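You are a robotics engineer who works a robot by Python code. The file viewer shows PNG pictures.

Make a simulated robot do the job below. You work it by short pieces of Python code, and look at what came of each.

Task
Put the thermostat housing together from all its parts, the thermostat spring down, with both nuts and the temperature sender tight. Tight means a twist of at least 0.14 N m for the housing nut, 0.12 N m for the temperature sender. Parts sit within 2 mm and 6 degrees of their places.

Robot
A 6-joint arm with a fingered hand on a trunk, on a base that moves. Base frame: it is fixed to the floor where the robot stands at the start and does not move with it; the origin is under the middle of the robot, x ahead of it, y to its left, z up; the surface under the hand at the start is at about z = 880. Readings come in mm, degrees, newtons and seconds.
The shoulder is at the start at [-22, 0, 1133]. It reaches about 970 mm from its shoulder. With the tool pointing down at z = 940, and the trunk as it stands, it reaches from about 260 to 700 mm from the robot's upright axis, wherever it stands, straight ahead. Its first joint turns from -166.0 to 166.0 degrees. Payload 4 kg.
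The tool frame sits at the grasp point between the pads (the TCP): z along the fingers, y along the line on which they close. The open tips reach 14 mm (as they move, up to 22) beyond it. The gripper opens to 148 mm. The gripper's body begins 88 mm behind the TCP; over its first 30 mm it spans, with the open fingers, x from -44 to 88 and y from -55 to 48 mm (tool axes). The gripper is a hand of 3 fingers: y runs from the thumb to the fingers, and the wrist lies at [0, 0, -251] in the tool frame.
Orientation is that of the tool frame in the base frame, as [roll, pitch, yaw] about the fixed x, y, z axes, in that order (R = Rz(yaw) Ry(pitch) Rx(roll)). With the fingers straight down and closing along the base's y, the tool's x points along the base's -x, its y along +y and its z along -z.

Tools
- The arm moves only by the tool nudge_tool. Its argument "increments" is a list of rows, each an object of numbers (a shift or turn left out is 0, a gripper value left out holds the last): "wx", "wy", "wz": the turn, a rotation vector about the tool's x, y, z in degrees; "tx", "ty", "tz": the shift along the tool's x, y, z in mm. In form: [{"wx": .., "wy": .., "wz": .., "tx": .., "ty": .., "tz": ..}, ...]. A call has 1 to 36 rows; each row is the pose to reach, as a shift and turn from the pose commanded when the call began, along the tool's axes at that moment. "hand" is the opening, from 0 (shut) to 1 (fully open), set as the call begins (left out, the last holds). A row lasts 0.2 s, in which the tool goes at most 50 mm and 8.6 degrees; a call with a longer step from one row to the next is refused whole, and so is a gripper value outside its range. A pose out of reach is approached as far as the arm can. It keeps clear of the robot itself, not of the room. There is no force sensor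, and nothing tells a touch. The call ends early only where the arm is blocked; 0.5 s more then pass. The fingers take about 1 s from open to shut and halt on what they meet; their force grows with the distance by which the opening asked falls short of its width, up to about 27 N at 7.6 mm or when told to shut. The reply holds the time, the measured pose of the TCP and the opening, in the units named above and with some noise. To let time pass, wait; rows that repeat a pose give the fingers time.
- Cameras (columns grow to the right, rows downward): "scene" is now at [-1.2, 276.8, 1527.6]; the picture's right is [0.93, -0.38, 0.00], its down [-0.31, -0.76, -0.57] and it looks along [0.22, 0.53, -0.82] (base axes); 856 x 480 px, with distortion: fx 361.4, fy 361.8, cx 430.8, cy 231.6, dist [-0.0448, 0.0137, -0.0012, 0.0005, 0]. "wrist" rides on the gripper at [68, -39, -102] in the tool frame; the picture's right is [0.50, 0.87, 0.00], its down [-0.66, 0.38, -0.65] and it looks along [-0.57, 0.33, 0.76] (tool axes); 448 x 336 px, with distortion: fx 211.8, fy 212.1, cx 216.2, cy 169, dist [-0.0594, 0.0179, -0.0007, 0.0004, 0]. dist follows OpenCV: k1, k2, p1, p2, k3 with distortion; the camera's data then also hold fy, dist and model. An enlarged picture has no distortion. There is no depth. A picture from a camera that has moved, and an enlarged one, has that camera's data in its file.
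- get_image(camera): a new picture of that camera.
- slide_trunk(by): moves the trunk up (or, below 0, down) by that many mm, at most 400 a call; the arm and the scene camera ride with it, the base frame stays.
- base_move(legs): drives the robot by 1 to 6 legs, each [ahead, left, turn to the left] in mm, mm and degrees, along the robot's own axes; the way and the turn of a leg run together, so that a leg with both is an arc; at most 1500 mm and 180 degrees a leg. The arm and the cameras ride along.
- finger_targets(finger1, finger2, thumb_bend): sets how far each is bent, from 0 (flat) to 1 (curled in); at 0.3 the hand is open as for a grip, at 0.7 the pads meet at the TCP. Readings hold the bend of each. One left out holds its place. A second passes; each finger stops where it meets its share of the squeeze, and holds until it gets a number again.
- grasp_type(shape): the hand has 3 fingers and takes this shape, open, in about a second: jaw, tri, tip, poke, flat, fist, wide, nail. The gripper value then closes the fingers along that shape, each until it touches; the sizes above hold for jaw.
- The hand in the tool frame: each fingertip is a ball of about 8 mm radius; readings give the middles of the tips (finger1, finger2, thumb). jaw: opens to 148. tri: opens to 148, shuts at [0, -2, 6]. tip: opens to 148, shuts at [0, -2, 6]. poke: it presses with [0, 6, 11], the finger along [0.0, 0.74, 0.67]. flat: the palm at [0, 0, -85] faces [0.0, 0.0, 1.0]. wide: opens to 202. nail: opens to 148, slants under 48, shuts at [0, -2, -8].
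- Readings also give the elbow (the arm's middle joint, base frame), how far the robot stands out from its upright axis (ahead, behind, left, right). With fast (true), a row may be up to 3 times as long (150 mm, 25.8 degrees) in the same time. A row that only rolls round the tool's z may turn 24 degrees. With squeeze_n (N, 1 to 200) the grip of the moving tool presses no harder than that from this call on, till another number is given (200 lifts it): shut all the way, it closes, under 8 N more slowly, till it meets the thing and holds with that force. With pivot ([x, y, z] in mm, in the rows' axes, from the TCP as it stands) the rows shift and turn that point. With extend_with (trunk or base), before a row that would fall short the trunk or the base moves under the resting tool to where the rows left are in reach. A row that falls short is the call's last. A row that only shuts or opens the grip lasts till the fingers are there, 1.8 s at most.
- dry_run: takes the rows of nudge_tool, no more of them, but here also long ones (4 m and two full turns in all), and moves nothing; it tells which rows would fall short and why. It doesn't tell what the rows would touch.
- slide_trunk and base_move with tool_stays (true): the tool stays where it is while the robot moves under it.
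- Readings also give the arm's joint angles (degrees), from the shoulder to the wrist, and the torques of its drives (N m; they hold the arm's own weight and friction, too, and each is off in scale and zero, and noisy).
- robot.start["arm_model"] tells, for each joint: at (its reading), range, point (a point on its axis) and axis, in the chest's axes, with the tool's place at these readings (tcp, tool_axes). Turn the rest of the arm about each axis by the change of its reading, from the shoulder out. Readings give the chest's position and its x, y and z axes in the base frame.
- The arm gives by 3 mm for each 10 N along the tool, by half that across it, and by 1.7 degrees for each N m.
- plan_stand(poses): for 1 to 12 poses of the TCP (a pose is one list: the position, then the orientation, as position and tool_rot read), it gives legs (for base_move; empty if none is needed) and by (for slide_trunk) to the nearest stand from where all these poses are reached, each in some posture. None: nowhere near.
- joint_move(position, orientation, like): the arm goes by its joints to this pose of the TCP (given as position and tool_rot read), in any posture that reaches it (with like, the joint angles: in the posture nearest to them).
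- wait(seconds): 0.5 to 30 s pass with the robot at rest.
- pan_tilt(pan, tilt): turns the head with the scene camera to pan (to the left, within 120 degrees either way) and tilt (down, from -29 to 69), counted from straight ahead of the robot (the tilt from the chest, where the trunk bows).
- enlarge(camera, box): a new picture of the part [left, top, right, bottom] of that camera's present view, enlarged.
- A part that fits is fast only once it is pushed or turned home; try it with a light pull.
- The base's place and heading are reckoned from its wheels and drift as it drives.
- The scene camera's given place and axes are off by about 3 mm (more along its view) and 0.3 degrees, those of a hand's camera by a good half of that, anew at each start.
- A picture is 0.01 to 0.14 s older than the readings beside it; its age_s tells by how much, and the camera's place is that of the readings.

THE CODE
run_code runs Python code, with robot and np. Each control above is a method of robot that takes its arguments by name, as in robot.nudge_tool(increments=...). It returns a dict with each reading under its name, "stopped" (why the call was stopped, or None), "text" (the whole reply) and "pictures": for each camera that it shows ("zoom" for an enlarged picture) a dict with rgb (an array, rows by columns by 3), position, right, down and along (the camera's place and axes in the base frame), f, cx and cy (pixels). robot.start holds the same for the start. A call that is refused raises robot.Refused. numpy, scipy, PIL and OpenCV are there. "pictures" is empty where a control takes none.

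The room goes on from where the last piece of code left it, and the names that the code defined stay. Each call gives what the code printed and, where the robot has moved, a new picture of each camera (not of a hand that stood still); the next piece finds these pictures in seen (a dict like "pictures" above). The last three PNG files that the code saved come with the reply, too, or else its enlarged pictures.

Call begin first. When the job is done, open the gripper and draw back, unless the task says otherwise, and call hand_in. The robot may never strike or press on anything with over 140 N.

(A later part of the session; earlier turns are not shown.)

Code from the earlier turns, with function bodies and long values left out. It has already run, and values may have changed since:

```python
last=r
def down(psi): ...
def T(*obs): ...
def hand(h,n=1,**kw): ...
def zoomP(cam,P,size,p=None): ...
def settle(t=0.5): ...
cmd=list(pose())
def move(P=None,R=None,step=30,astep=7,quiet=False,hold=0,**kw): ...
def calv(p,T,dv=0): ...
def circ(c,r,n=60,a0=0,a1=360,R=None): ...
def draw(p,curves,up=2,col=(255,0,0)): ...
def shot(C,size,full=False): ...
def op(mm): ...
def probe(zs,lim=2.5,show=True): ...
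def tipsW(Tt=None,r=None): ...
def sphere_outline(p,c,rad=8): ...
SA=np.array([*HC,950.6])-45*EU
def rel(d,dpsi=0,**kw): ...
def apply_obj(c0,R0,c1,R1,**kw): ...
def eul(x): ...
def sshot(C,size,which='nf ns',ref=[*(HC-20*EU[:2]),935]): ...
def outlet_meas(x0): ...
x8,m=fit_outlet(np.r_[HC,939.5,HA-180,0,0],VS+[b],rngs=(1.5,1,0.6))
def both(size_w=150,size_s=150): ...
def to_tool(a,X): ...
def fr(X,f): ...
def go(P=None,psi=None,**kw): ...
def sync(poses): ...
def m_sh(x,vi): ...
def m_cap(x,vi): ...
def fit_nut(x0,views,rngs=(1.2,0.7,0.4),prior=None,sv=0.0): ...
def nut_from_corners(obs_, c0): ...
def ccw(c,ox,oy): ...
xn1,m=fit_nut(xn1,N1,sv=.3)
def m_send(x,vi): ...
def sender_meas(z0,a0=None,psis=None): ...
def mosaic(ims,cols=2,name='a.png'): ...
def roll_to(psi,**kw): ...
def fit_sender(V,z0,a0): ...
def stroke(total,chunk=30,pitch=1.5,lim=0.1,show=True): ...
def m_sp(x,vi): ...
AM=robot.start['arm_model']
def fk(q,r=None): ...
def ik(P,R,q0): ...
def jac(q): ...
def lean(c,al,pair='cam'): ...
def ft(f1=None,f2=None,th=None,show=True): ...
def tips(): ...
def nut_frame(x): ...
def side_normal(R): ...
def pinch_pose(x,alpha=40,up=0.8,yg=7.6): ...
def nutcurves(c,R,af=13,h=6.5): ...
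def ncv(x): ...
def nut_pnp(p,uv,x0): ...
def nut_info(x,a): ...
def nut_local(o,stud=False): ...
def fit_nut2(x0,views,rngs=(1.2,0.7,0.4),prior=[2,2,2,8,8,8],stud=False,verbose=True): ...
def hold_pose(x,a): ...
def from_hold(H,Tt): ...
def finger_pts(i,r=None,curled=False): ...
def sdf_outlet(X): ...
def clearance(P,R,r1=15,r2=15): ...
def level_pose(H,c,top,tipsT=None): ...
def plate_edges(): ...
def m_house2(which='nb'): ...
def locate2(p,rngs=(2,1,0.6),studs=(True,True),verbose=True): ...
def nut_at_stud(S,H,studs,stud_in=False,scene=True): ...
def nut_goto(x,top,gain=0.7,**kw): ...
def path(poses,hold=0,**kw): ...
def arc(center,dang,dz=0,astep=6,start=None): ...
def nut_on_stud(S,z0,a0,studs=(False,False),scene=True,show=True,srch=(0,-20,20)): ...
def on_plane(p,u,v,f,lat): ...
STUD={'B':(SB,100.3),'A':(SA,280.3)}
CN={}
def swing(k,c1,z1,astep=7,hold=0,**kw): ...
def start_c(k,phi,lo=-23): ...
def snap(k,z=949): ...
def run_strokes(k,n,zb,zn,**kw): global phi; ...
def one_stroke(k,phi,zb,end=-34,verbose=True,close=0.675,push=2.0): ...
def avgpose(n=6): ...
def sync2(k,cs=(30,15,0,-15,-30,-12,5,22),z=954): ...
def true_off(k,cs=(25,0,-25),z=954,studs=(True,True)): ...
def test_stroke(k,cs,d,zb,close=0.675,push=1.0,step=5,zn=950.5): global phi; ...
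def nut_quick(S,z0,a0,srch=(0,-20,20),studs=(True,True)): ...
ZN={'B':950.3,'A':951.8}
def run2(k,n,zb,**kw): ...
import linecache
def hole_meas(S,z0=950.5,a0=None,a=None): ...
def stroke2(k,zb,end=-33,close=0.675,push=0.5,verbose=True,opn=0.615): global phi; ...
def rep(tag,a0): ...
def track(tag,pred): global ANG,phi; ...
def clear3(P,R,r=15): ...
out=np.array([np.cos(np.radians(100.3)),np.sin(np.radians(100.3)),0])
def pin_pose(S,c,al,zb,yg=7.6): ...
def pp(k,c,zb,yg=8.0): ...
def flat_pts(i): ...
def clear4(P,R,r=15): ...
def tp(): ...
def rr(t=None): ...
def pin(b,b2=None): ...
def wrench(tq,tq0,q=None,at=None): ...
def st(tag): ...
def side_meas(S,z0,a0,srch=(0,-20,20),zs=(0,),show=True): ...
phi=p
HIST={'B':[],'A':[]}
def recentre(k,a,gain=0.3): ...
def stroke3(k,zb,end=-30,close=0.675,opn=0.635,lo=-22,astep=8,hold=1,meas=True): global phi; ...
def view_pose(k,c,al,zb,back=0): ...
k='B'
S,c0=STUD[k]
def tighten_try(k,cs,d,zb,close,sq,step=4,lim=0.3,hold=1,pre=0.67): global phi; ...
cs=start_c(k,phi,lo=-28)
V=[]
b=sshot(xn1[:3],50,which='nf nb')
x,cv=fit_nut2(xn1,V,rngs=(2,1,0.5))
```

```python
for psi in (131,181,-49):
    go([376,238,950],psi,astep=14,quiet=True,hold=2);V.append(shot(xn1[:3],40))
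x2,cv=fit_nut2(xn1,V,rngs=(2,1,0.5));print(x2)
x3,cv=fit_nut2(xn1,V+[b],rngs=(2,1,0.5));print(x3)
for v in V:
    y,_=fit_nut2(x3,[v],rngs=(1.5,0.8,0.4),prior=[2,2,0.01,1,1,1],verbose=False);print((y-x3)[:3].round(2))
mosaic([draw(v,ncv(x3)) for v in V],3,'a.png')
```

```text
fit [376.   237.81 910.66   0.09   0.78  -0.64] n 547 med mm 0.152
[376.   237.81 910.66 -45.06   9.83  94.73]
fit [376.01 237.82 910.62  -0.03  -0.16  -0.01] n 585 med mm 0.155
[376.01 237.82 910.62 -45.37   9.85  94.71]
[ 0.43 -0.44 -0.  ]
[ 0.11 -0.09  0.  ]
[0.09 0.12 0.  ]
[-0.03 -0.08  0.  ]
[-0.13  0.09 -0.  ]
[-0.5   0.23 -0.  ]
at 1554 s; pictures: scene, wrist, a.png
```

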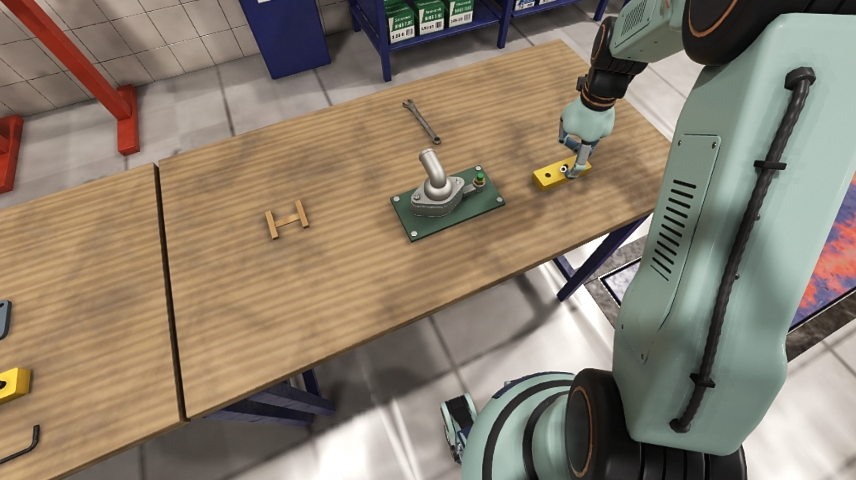

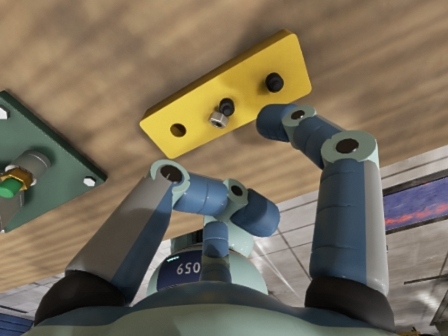

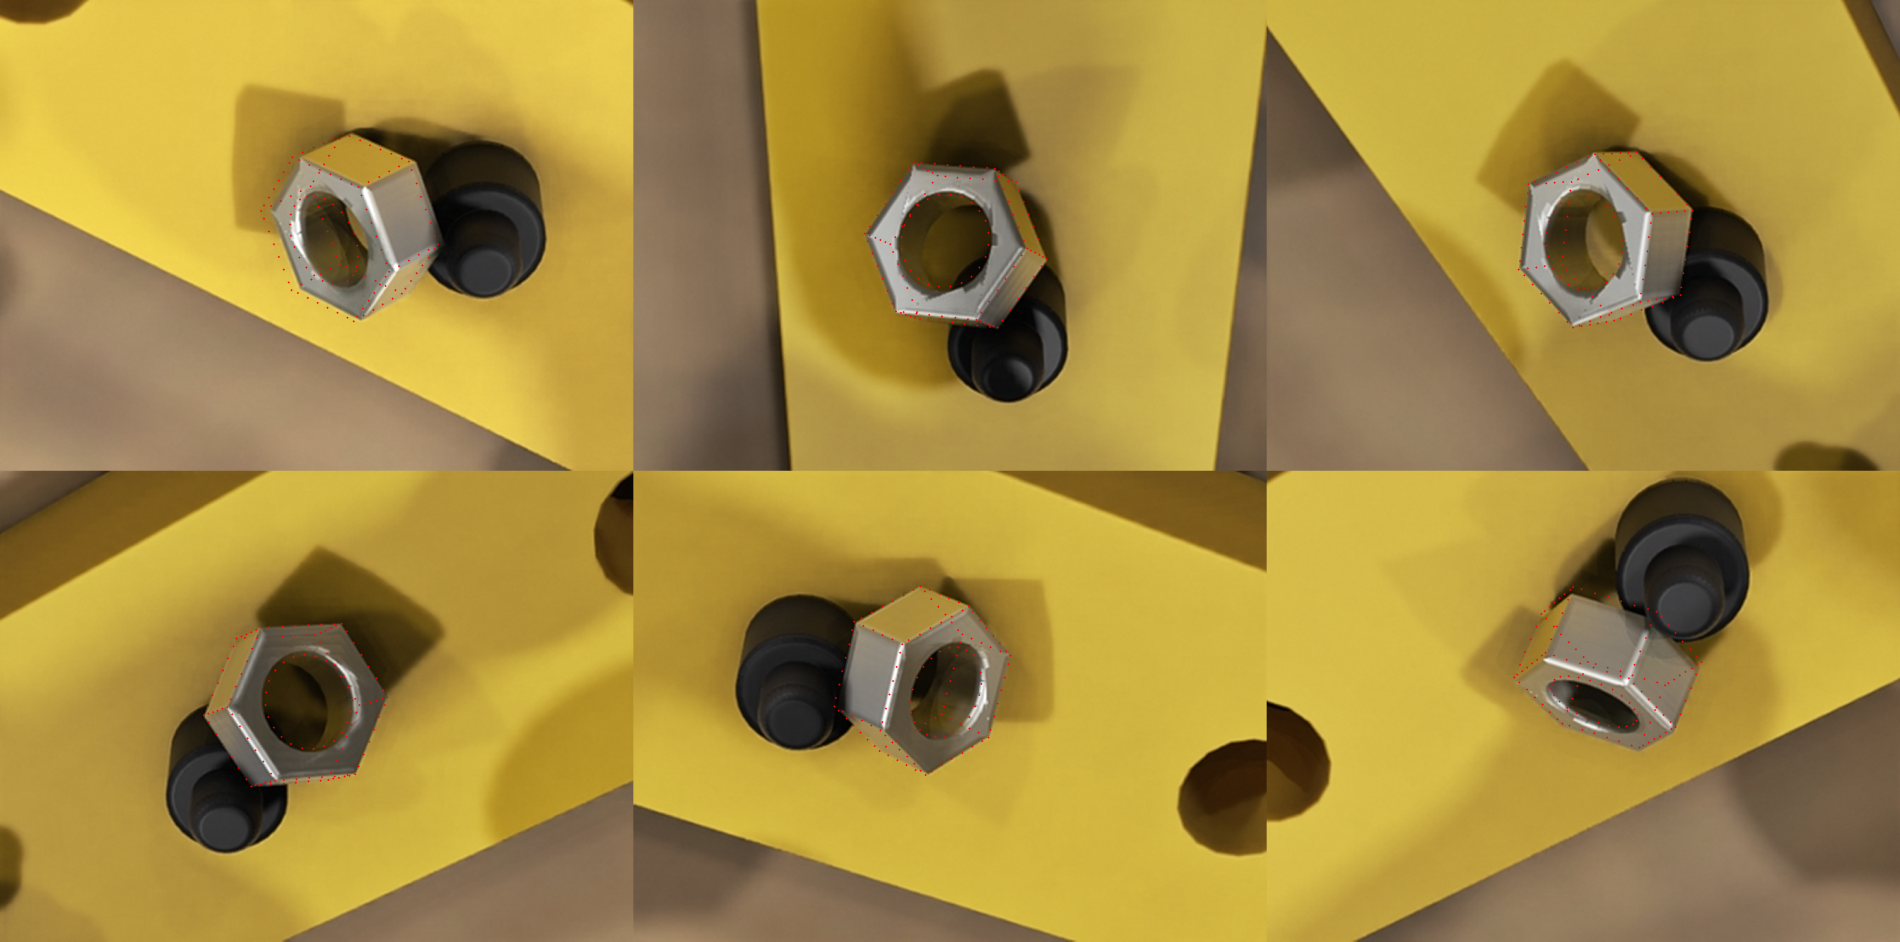

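```python
xn1=x3
PEG=T((V[0],688/2,381/2),(V[1],(1424-896)/2,538/2),(V[2],622/2,(1140-666)/2),(V[4],(797-633)/633*448,(718-471)/633*448));print('peg tip',PEG)
Pg,Rg,psi=pinch_pose(xn1,alpha=38);print(Pg,psi,Rg.inv().apply(nut_frame(xn1)[1]),'peg in tool',Rg.inv().apply(PEG-Pg),'nut centre',nut_frame(xn1)[0])
ft(0.615,0.615,None)
go([376,238,950],psi,astep=10,quiet=True)
move(Pg+[0,0,25],Rg,step=10,squeeze_n=7,quiet=True);move(Pg+[0,0,7],Rg,step=5,hold=2);settle();tips()
a=shot(xn1[:3],50);y,_=fit_nut2(xn1,[a],rngs=(1.5,0.8,0.4),prior=[2,2,0.01,1,1,1]);print((y-xn1)[:3],a['T'][0]-cmd[0]);nut_info(y,a)
b=sshot(xn1[:3],60,which='nf nb')
mosaic([draw(a,ncv(y)+[sphere_outline(a,c) for c in tipsW(a['T'])[:2]]),draw(b,ncv(xn1),1)],2,'a.png')
```

```text
[383.82 226.85 913.45] [0.68 0.33 0.25 0.66]
peg tip [383.82 226.85 913.45]
[372.02 242.68 914.36] 38.973953185332014 [ 0.02 -0.62 -0.79] peg in tool [-0.78 19.66  1.95] nut centre [377.31 236.12 908.17]
t 1555.3 bend [0.61, 0.6, 1.0] [[26.1, 0.3, 6.0], [25.0, -0.8, 5.8], [-28.9, 0.1, -38.6]] 37.5
t 1559.6 pos [372.4, 242.7, 921.9] rot [177.2, 0.2, 39.0] err [0.38 0.02 0.54] [0.04 0.29 0.03] open 37.4 stop None []
t 1560.1 bend [0.61, 0.61, 1.0] [[26.1, 0.3, 6.0], [25.0, 0.7, 5.5], [-28.9, 0.1, -38.6]] 37.6
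fit [376.32 237.7  910.62  -0.07   0.41  -0.32] n 80 med mm 0.052
[ 0.31 -0.12  0.  ] [0.15 0.24 0.08]
nut centre [377.56 235.99 908.14] axis [-0.38  0.52  0.76] tilt 40.4 | in tool [-0.16  8.11 13.73] [ 0.03 -0.61 -0.79] flat [-1.   -0.01 -0.04]
at 1560 s; pictures: scene, wrist, a.png
```

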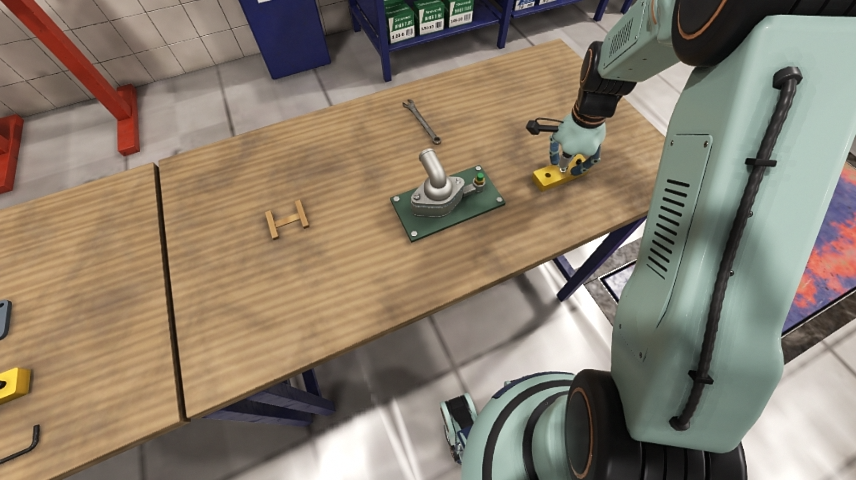

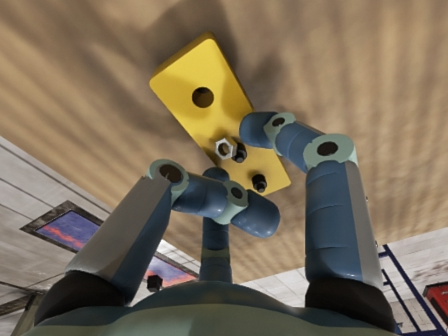

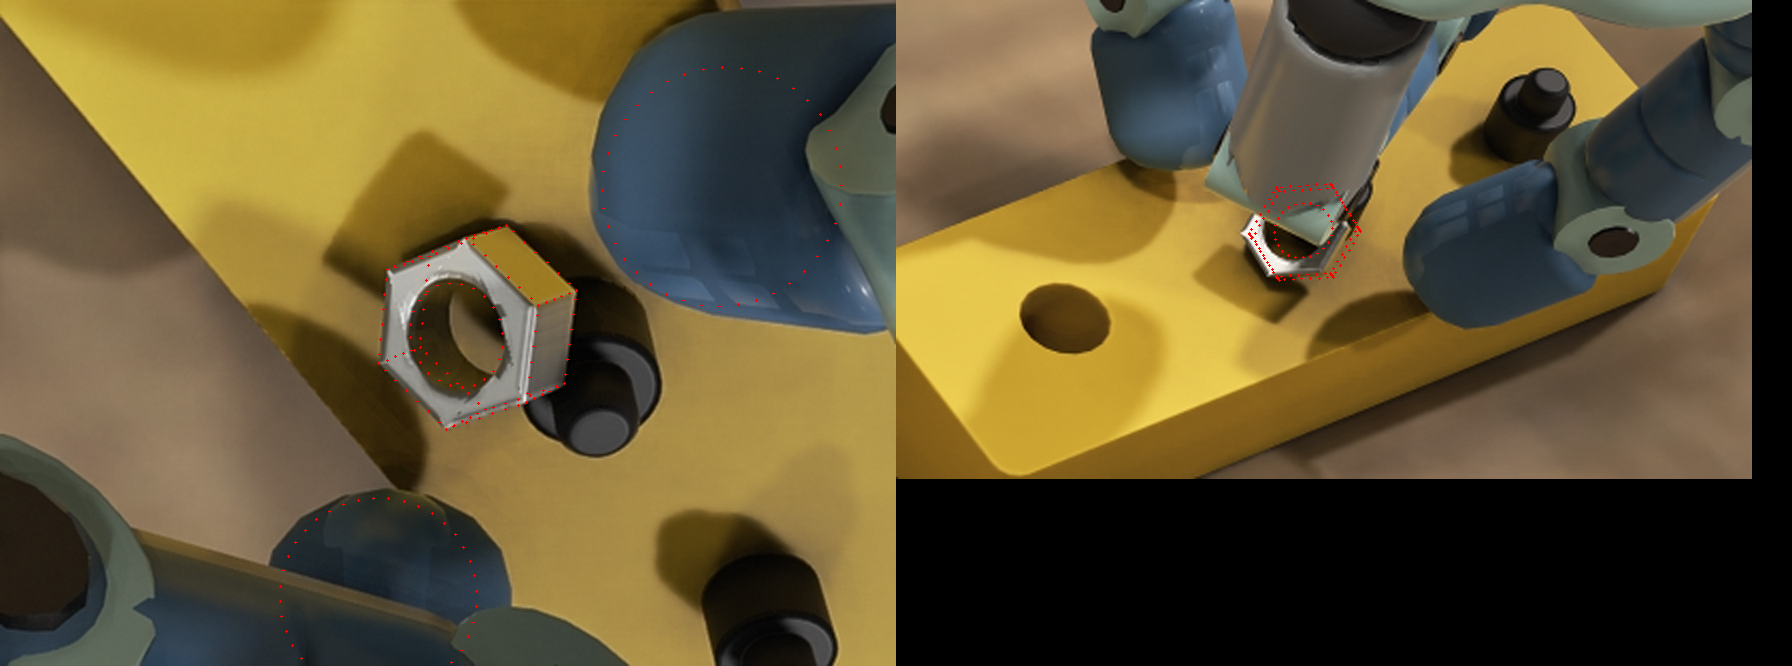

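```python
rel(Rg.apply([-0.1,1.1,0]),quiet=True)
o=probe(Pg[2]+np.array([4.5,3.5,2.7,2.0,1.3,0.6]),lim=0.9)
```

```text
918.9 [372.5, 242.2, 920.0] 1.1 [-17.35  -4.38  -0.19  -0.03] [  6.    5.5 -38.6] 37.4
917.9 [373.0, 241.6, 917.3] -0.6 [-17.82  -4.58  -0.12  -0.03] [  6.    5.5 -38.6] 37.4
917.1 [373.0, 241.6, 917.4] 0.3 [-17.72  -4.55  -0.09  -0.01] [  6.    5.5 -38.6] 37.4
916.4 [373.1, 241.5, 916.6] 0.2 [-17.46  -4.21  -0.03   0.01] [  5.7   5.5 -38.6] 37.3
915.7 [372.7, 241.5, 916.5] 0.8 [-16.93  -3.77  -0.28  -0.04] [  6.    5.4 -38.6] 37.5
915.0 [372.4, 241.4, 916.2] 1.2 [-15.53  -2.39   0.26  -0.07] [  5.7   6.  -38.6] 36.7
at 1564 s; pictures: scene, wrist
```

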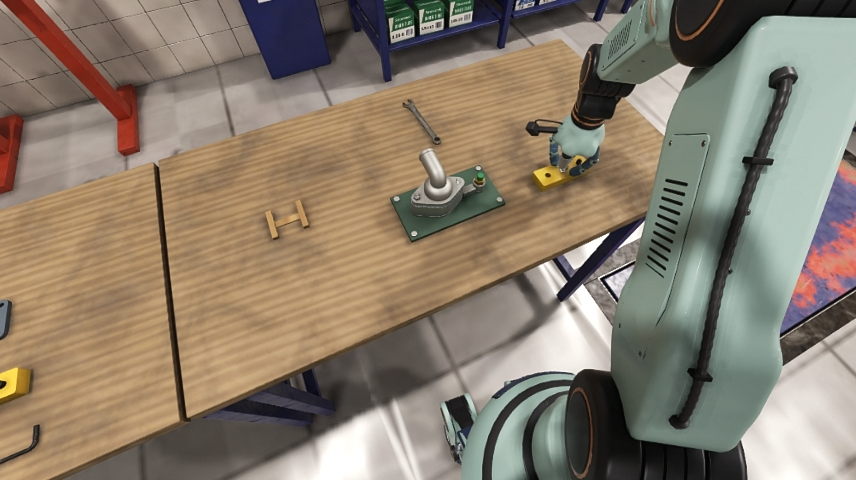

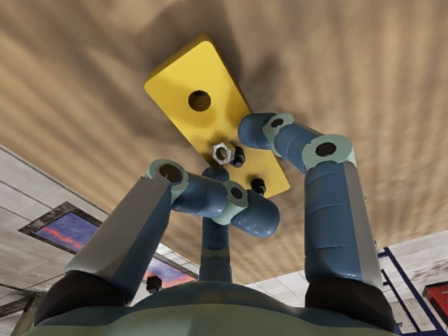

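```python
move([cmd[0][0],cmd[0][1],917.1],None,quiet=True,hold=1);print(last['joint torques'])
ft(0.64,0.64,None);ft(0.66,0.66,None);ft(0.676,0.676,None);settle(1);tips();print(last['joint torques'])
a=shot(xn1[:3],40);x,cv=fit_nut2(xn1,[a],rngs=(1.5,.8,.4),prior=[2,2,1,10,10,10]);nut_info(x,a)
b=sshot(xn1[:3],50,which='nf nb')
mosaic([draw(a,cv[0]),draw(b,ncv(x),1)],2,'a.png')
```

```text
[1.36, -17.31, -0.06, -4.87, -0.16, -0.01, 0.0]
t 1566.4 bend [0.64, 0.64, 1.0] [[18.8, -1.2, 6.0], [19.3, 0.0, 6.3], [-28.9, 0.1, -38.6]] 36.5
t 1567.6 bend [0.66, 0.66, 1.0] [[16.5, -0.4, 5.9], [15.9, 0.1, 6.5], [-28.9, 0.1, -38.6]] 36.4
t 1568.7 bend [0.66, 0.66, 1.0] [[14.9, -0.0, 6.5], [14.5, 0.5, 6.8], [-28.9, 0.1, -38.6]] 36.9
t 1569.7 bend [0.66, 0.66, 1.0] [[14.9, -0.0, 6.5], [14.5, 0.5, 6.8], [-28.9, 0.1, -38.6]] 37.1
[1.07, -16.37, -0.05, -3.52, 0.03, 0.14, -0.02]
fit [375.74 239.22 910.46  -1.01   0.39  -1.23] n 49 med mm 0.029
nut centre [376.95 237.43 908.03] axis [-0.37  0.55  0.75] tilt 41.7 | in tool [0.09 5.78 9.31] [ 0.05 -0.62 -0.78] flat [-1.   -0.05 -0.03]
at 1570 s; pictures: scene, wrist, a.png
```

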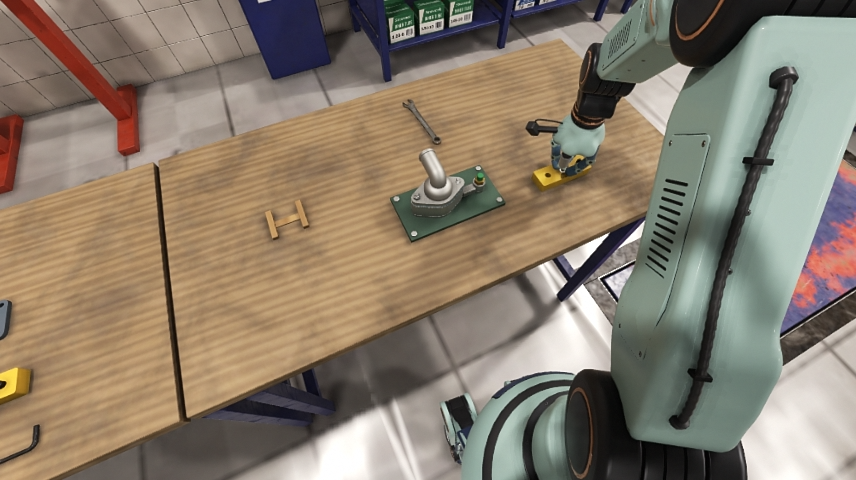

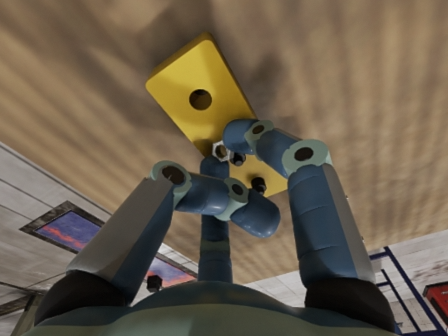

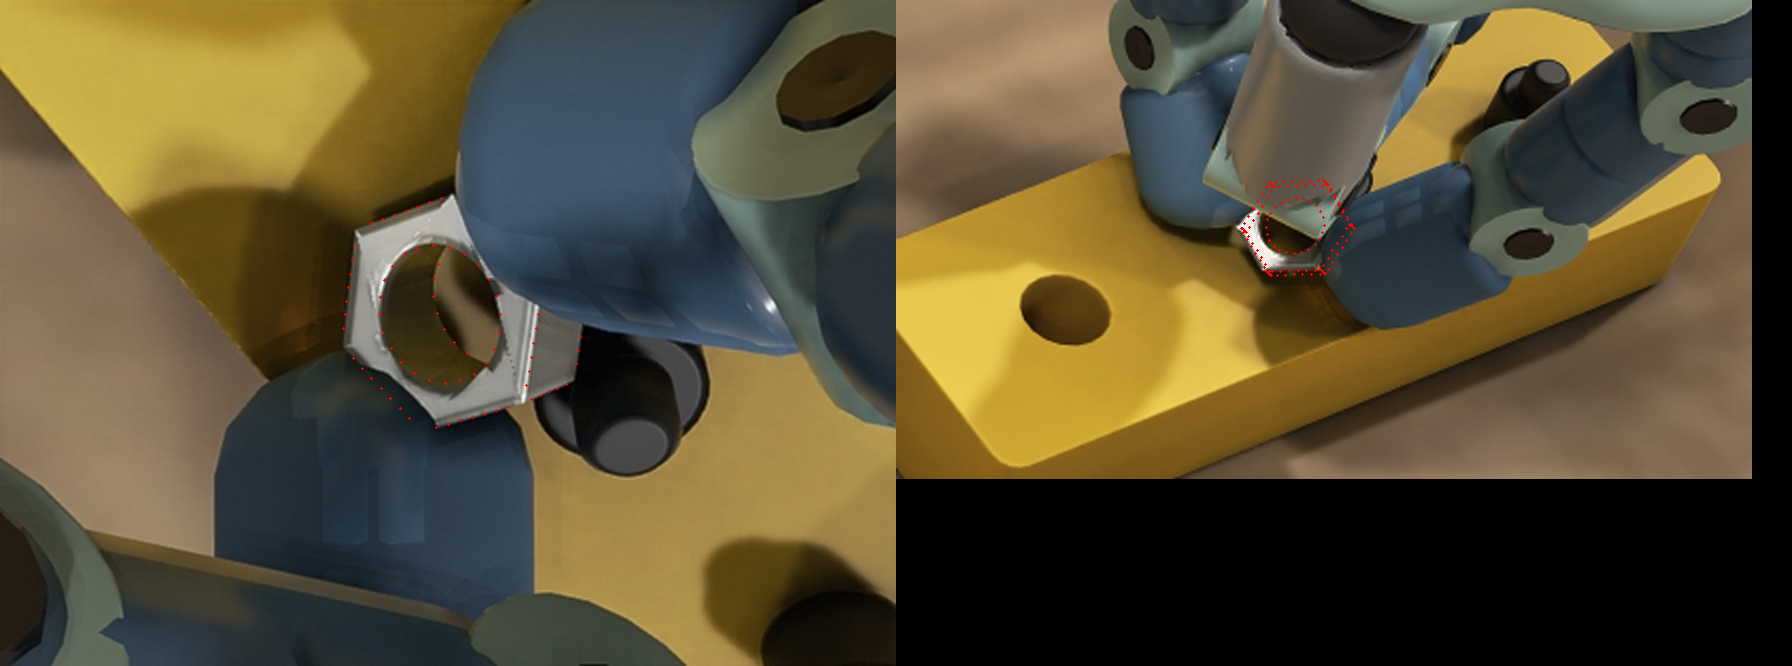

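```python
HN=hold_pose(x,a);ims=[]
for dz in (3,3,6):
    rel([0,0,dz],step=1.5,hold=2,quiet=True);settle(1);tips()
    a=shot(cmd[0]+cmd[1].apply(HN[0]),36);x,cv=fit_nut2(from_hold(HN,a['T']),[a],rngs=(1.5,.8,.4),prior=[1,1,1,10,10,10]);nut_info(x,a);HN=hold_pose(x,a);ims.append(draw(a,cv[0]))
mosaic(ims,3,'a.png')
```

```text
t 1571.9 bend [0.66, 0.66, 1.0] [[14.1, -1.0, 7.7], [14.9, 0.8, 6.5], [-28.9, 0.1, -38.6]] 37.1
fit [375.32 239.62 912.17  -1.85   0.79   0.92] n 48 med mm 0.109
nut centre [376.61 237.7  909.89] axis [-0.4   0.59  0.7 ] tilt 45.4 | in tool [ 0.02  5.67 10.06] [ 0.06 -0.67 -0.74] flat [-1.   -0.   -0.08]
t 1573.9 bend [0.66, 0.66, 1.0] [[14.1, -1.0, 7.7], [14.9, 0.8, 6.5], [-28.9, 0.1, -38.6]] 37.1
fit [375.1  239.96 915.5   -0.7    0.1   -0.78] n 48 med mm 0.027
nut centre [376.28 238.21 913.03] axis [-0.36  0.54  0.76] tilt 40.6 | in tool [-0.05  5.25  9.98] [ 0.06 -0.61 -0.79] flat [-1.   -0.04 -0.04]
t 1576.6 bend [0.66, 0.66, 1.0] [[14.1, -1.0, 7.7], [14.9, 0.8, 6.5], [-28.9, 0.1, -38.6]] 37.1
fit [374.82 239.11 921.74   0.26  -0.34  -0.22] n 52 med mm 0.057
nut centre [376.   237.37 919.26] axis [-0.36  0.54  0.76] tilt 40.3 | in tool [-0.07  5.27  9.94] [ 0.05 -0.61 -0.79] flat [-1.   -0.04 -0.04]
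at 1577 s; pictures: scene, wrist, a.png
```

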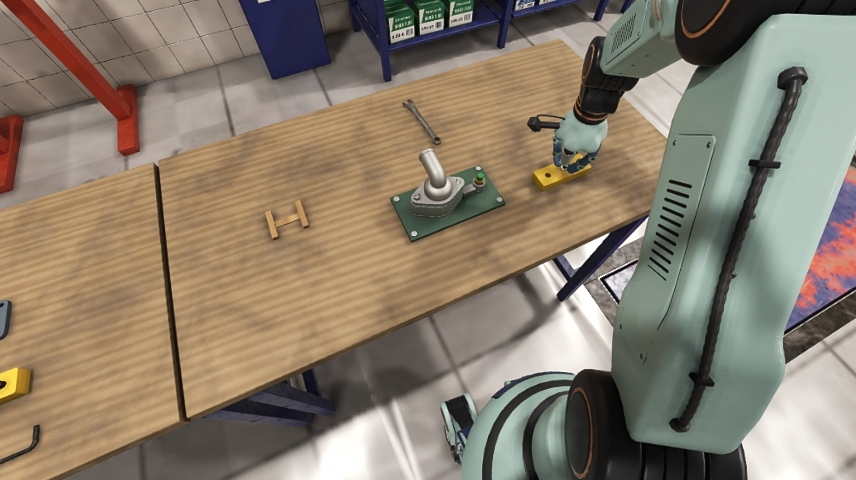

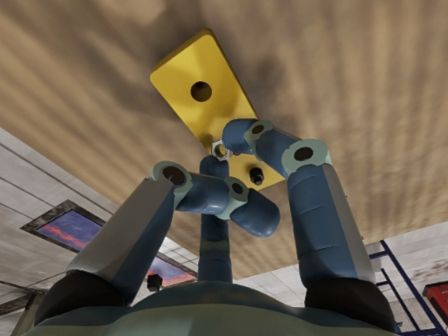

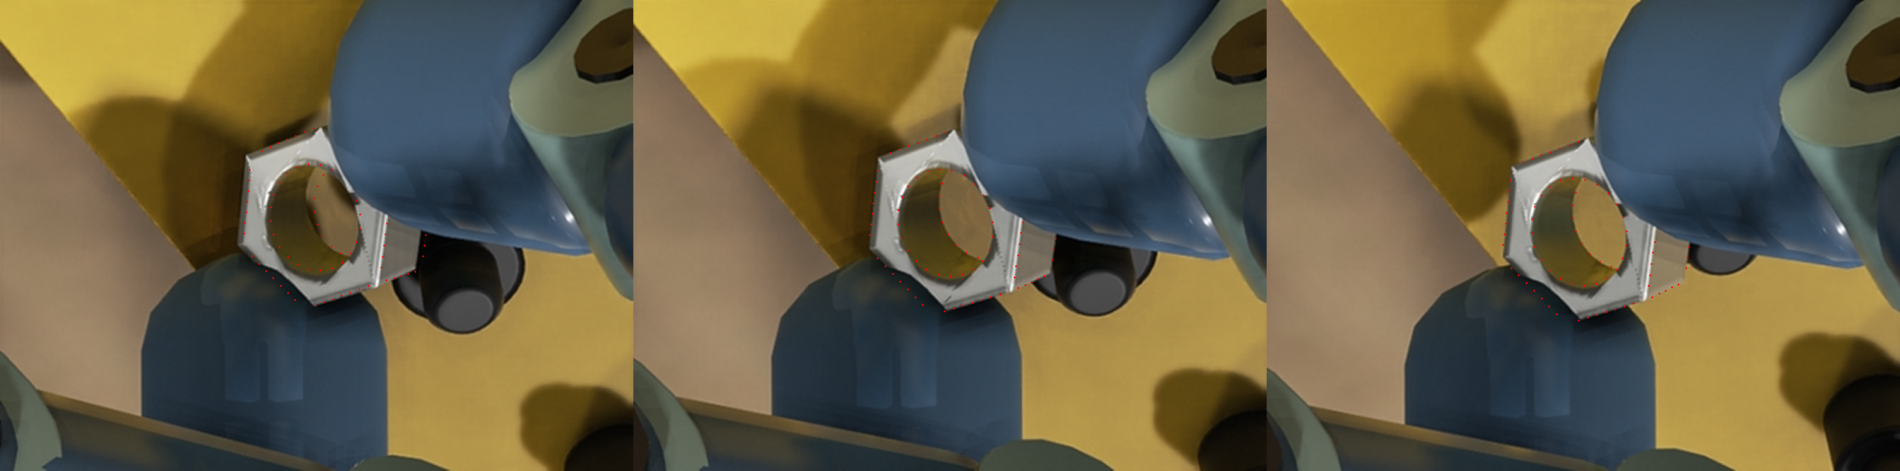

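```python
Pp,Rp=level_pose(HN,280.3,[*SA[:2],966]);print(Pp,Rp.as_euler('xyz',degrees=True),clearance(Pp,Rp,14.5,14.5),clearance(Pp-[0,0,14],Rp,22,22),ik(Pp,Rp,last['joint angles'])[0].round())
rel([0,0,60],step=6,quiet=True)
move(Pp+[8,-45,22],Rp,step=10,astep=3,quiet=True);move(Pp,Rp,step=5,hold=2);settle();tips()
x4,a=nut_at_stud(SA,HN,(False,True));print(a['T'][0]-cmd[0])
```

```text
[378.25 478.58 973.83] [-142.63   -3.02    7.82] [16.2 14.9 29.1 71.7] [18.8 17.4 22.9 64.5] [ 16.  30.   0. 103.  43.  62.  38.]
t 1586.4 pos [379.6, 479.5, 972.7] rot [-142.6, -2.7, 7.8] err [ 1.35  0.92 -1.13] [-0.01  0.32 -0.02] open 37.1 stop None []
t 1586.9 bend [0.66, 0.66, 1.0] [[14.1, -1.0, 7.7], [14.9, 0.8, 6.5], [-28.9, 0.1, -38.6]] 37.2
fit [0.34 0.44 1.35] n 24 med mm 0.085
fit [378.59 481.15 965.46   0.44  -2.95   1.58] n 100 med mm 0.136
nut centre [378.71 481.14 962.21] axis [-0.04  0.    1.  ] tilt 2.1 | in tool [-0.97  5.73 11.02] [ 0.01 -0.61 -0.79] flat [-1.   -0.01 -0.01]
bottom centre - stud tip [0.31 0.66 8.36] [0.92, -17.38, 0.05, -4.43, 0.36, 0.47, -0.03]
[1.12 0.49 0.65]
at 1587 s; pictures: scene, wrist, a.png
```

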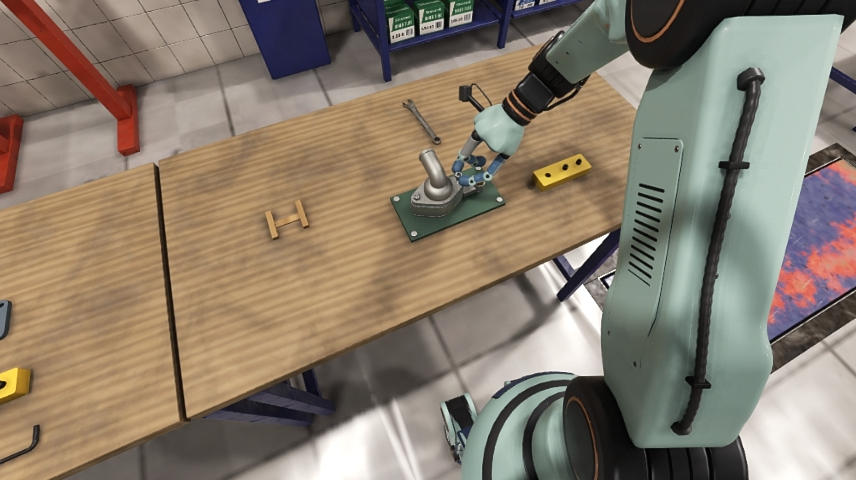

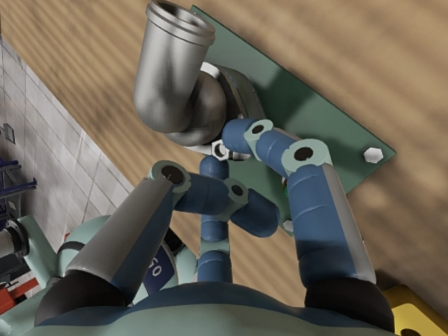

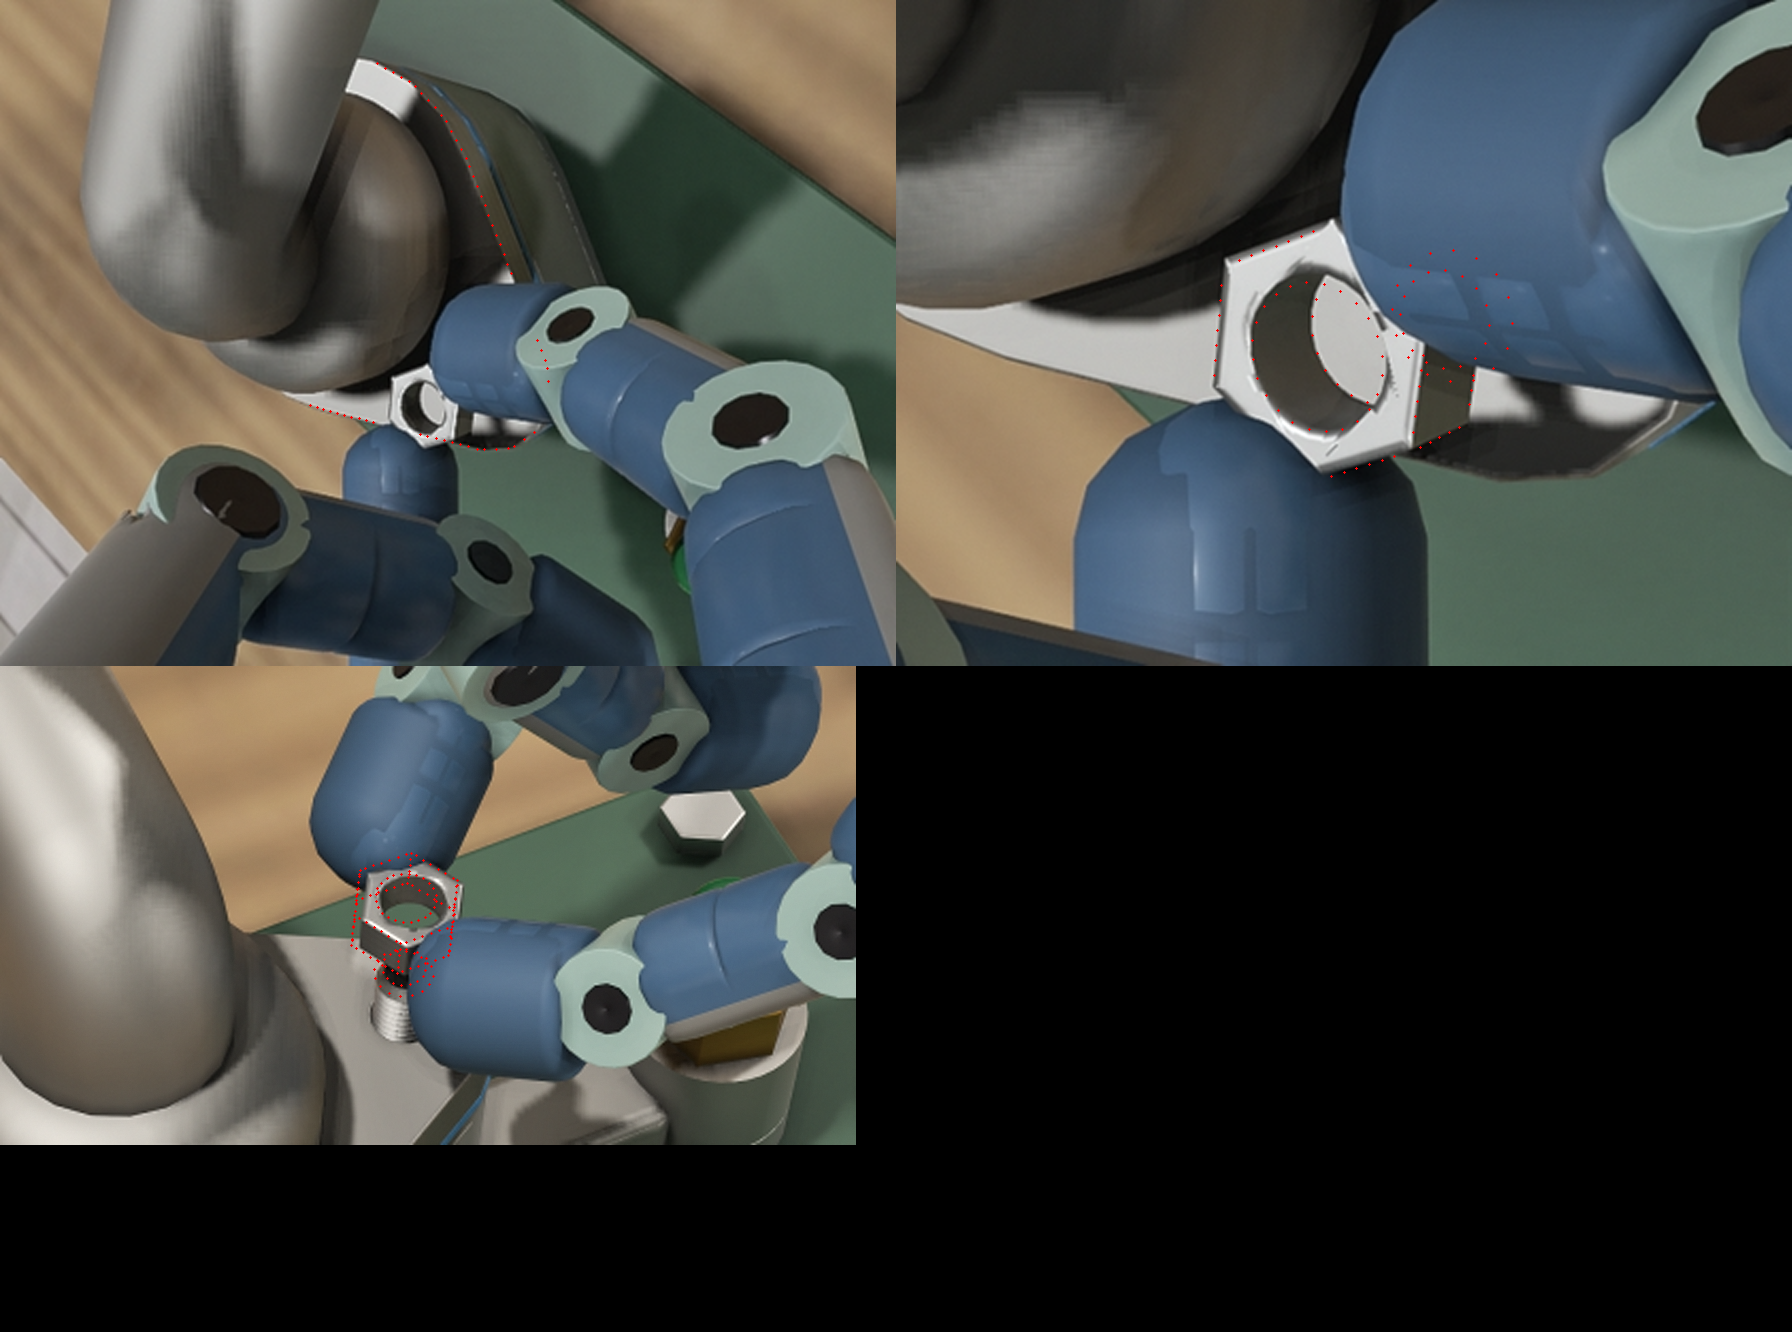

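```python
rel([-0.2,-0.3,-6],step=1.5,hold=2,quiet=True);settle()
x4,a=nut_at_stud(SA,HN,(False,True));print(a['T'][0]-cmd[0])
z=calv(zoomP('wrist',[*SA[:2],954],26,a['full']),a['T']);b=sshot([*SA[:2],951],30,which='nf nb ns')
st_=[circ(SA,2.95,16),circ(SA-[0,0,1.8],4,16)]
mosaic([draw(z,[]),draw(b,[],1),draw(z,ncv(x4)+st_),draw(b,ncv(x4)+st_,1)],2,'a.png')
```

```text
fit [0.56 1.   1.43] n 26 med mm 0.081
fit [378.95 481.74 960.16  -1.27  -0.19  -2.02] n 86 med mm 0.113
nut centre [378.95 481.61 956.91] axis [0.   0.04 1.  ] tilt 2.4 | in tool [-0.55  5.49 10.89] [ 0.06 -0.64 -0.77] flat [-1.   -0.09  0.  ]
bottom centre - stud tip [0.42 1.   3.06] [0.98, -17.43, 0.05, -4.29, 0.4, 0.5, -0.03]
[1.17 1.08 1.08]
at 1589 s; pictures: scene, wrist, a.png
```

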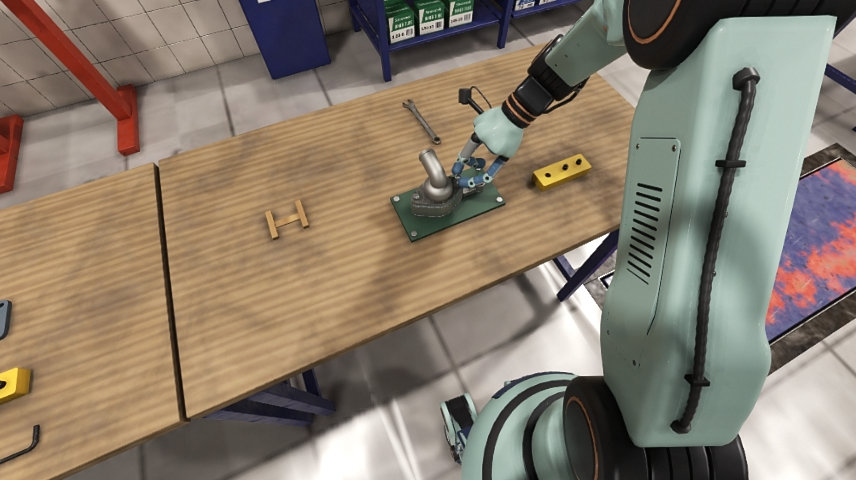

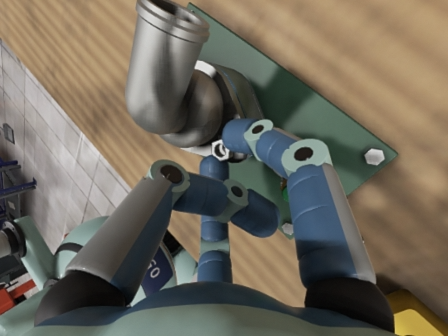

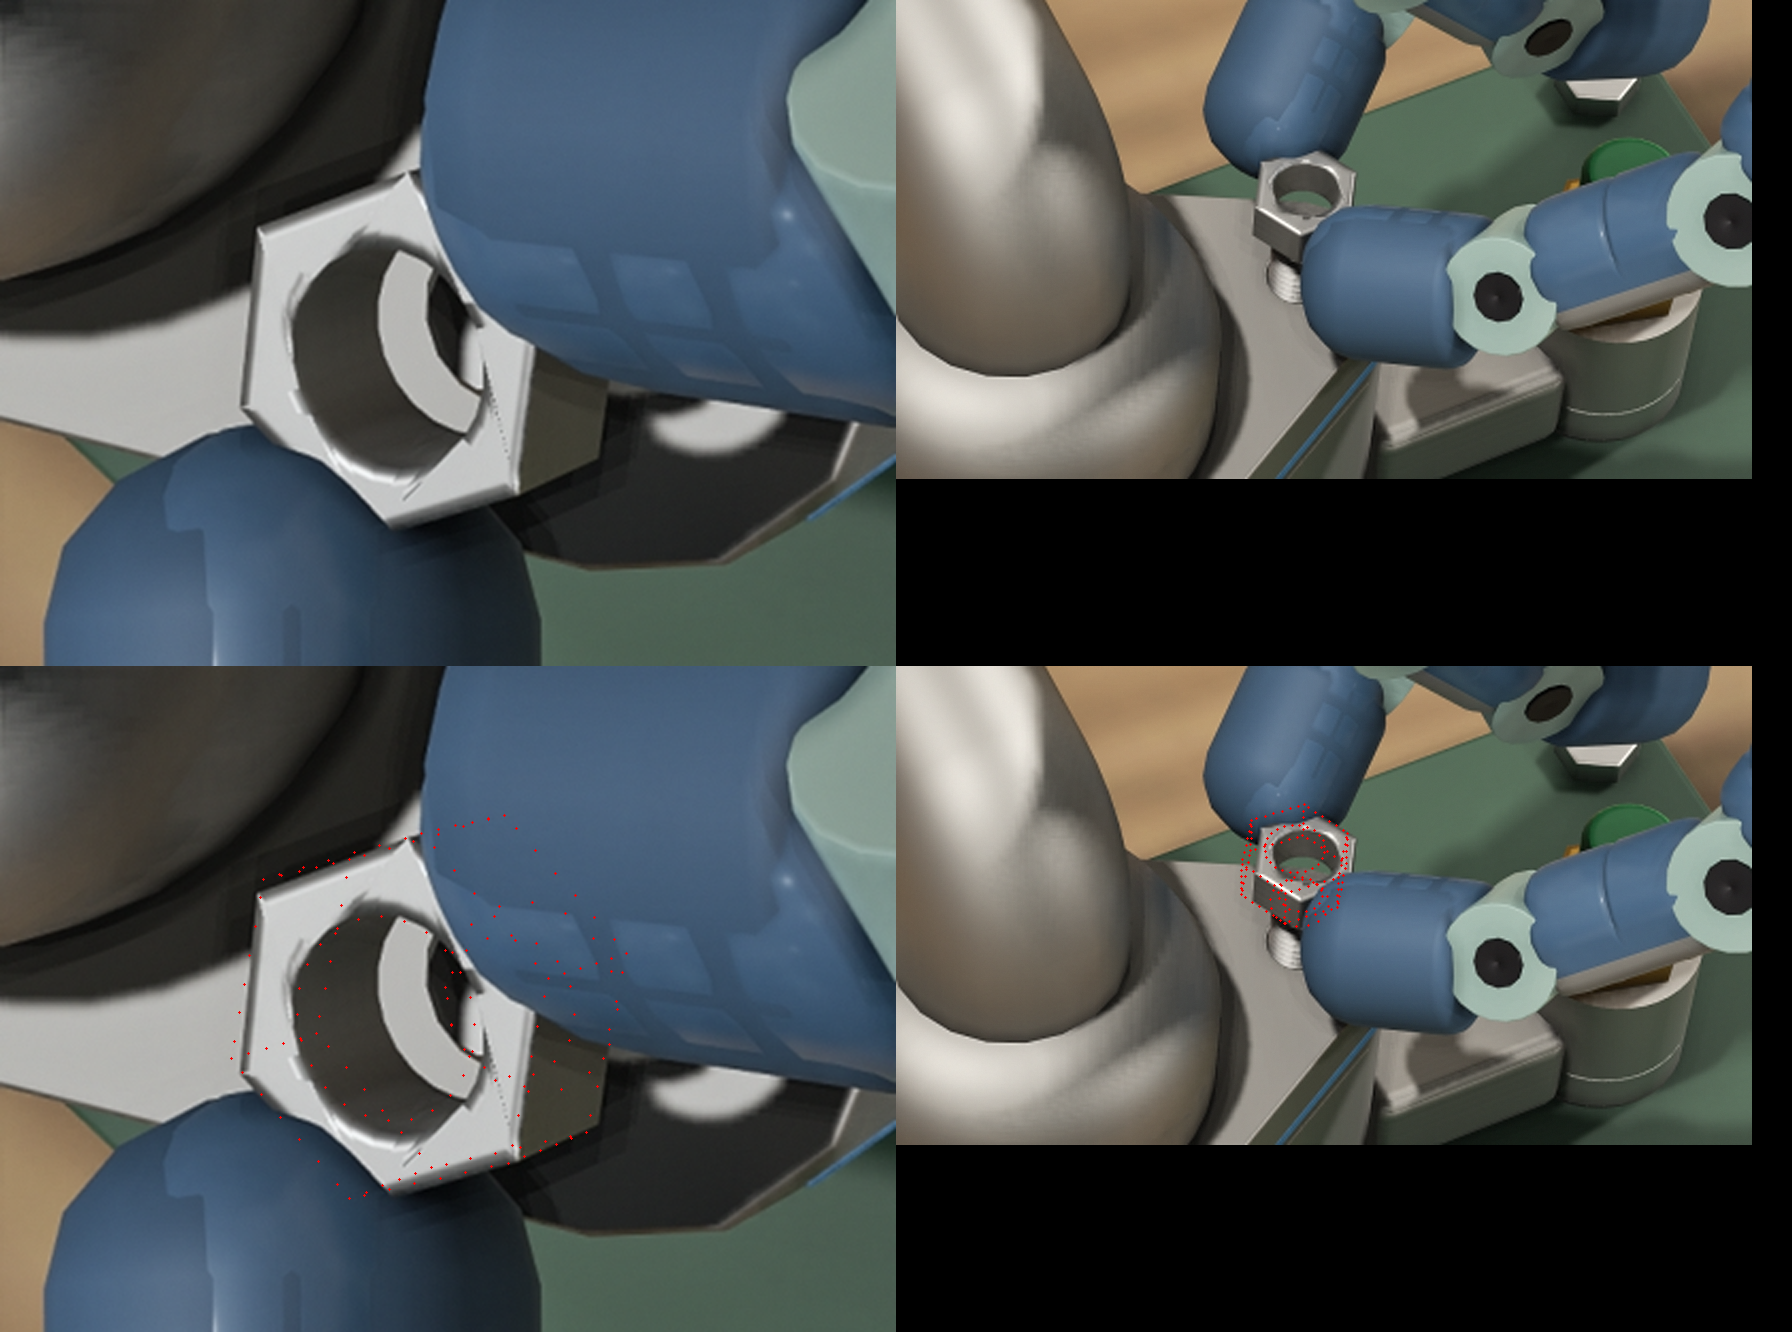

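```python
rel([-0.3,-0.2,-1.5],quiet=True,hold=1)
ims=[];t0=None
for dz in range(1,6):
    r=rel([0,0,-0.9],quiet=True,hold=1);print(dz,r['position'],r['joint torques'],rr())
    a=shot(cmd[0]+cmd[1].apply(HN[0]),30);x,cv=fit_nut2(from_hold(HN,a['T']),[a],prior=[.7,.7,.7,6,6,6],verbose=False);nut_info(x,a);ims.append(a['rgb'])
    t0=t0 or r['joint torques'][1]
    if abs(r['joint torques'][1]-t0)>1.0 or np.linalg.norm(hold_pose(x,a)[0]-HN[0])>1.3: break
b=sshot([*SA[:2],951],30,which='nf nb ns')
mosaic(ims+[b['rgb'][70:403,204:652]],3,'a.png')
```

```text
1 [378.8, 479.6, 965.1] [0.94, -17.3, 0.06, -4.13, 0.41, 0.46, -0.04] [14.1, 14.9]
nut centre [377.55 480.51 953.93] axis [-0.04  0.01  1.  ] tilt 2.3 | in tool [-0.48  5.38 10.2 ] [ 0.01 -0.62 -0.79] flat [-1.    0.02 -0.02]
2 [378.0, 478.8, 963.9] [1.12, -17.5, -0.21, -4.24, 0.36, 0.46, -0.02] [14.1, 14.9]
nut centre [378.53 480.06 953.14] axis [-0.02  0.03  1.  ] tilt 2.2 | in tool [-0.16  5.23  9.95] [ 0.04 -0.64 -0.77] flat [-1.   -0.02 -0.03]
3 [377.9, 478.8, 964.0] [0.92, -17.43, -0.06, -4.22, 0.36, 0.48, -0.01] [14.1, 14.9]
nut centre [378.55 480.02 952.93] axis [-0.02  0.03  1.  ] tilt 2.0 | in tool [-0.08  5.23  9.88] [ 0.04 -0.63 -0.77] flat [-1.   -0.02 -0.03]
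4 [379.2, 479.3, 963.6] [0.95, -17.43, -0.01, -4.18, 0.37, 0.46, -0.02] [14.1, 14.9]
nut centre [378.55 480.22 951.47] axis [-0.    0.04  1.  ] tilt 2.5 | in tool [-0.4   5.36  9.89] [ 0.05 -0.64 -0.77] flat [-1.    0.01 -0.08]
5 [378.4, 478.5, 961.2] [1.07, -17.47, 0.0, -4.27, 0.3, 0.47, -0.01] [14.1, 14.9]
nut centre [377.92 479.8  950.46] axis [-0.    0.01  1.  ] tilt 0.8 | in tool [-0.13  5.05  9.98] [ 0.05 -0.62 -0.78] flat [-1.   -0.02 -0.04]
at 1593 s; pictures: scene, wrist, a.png
```

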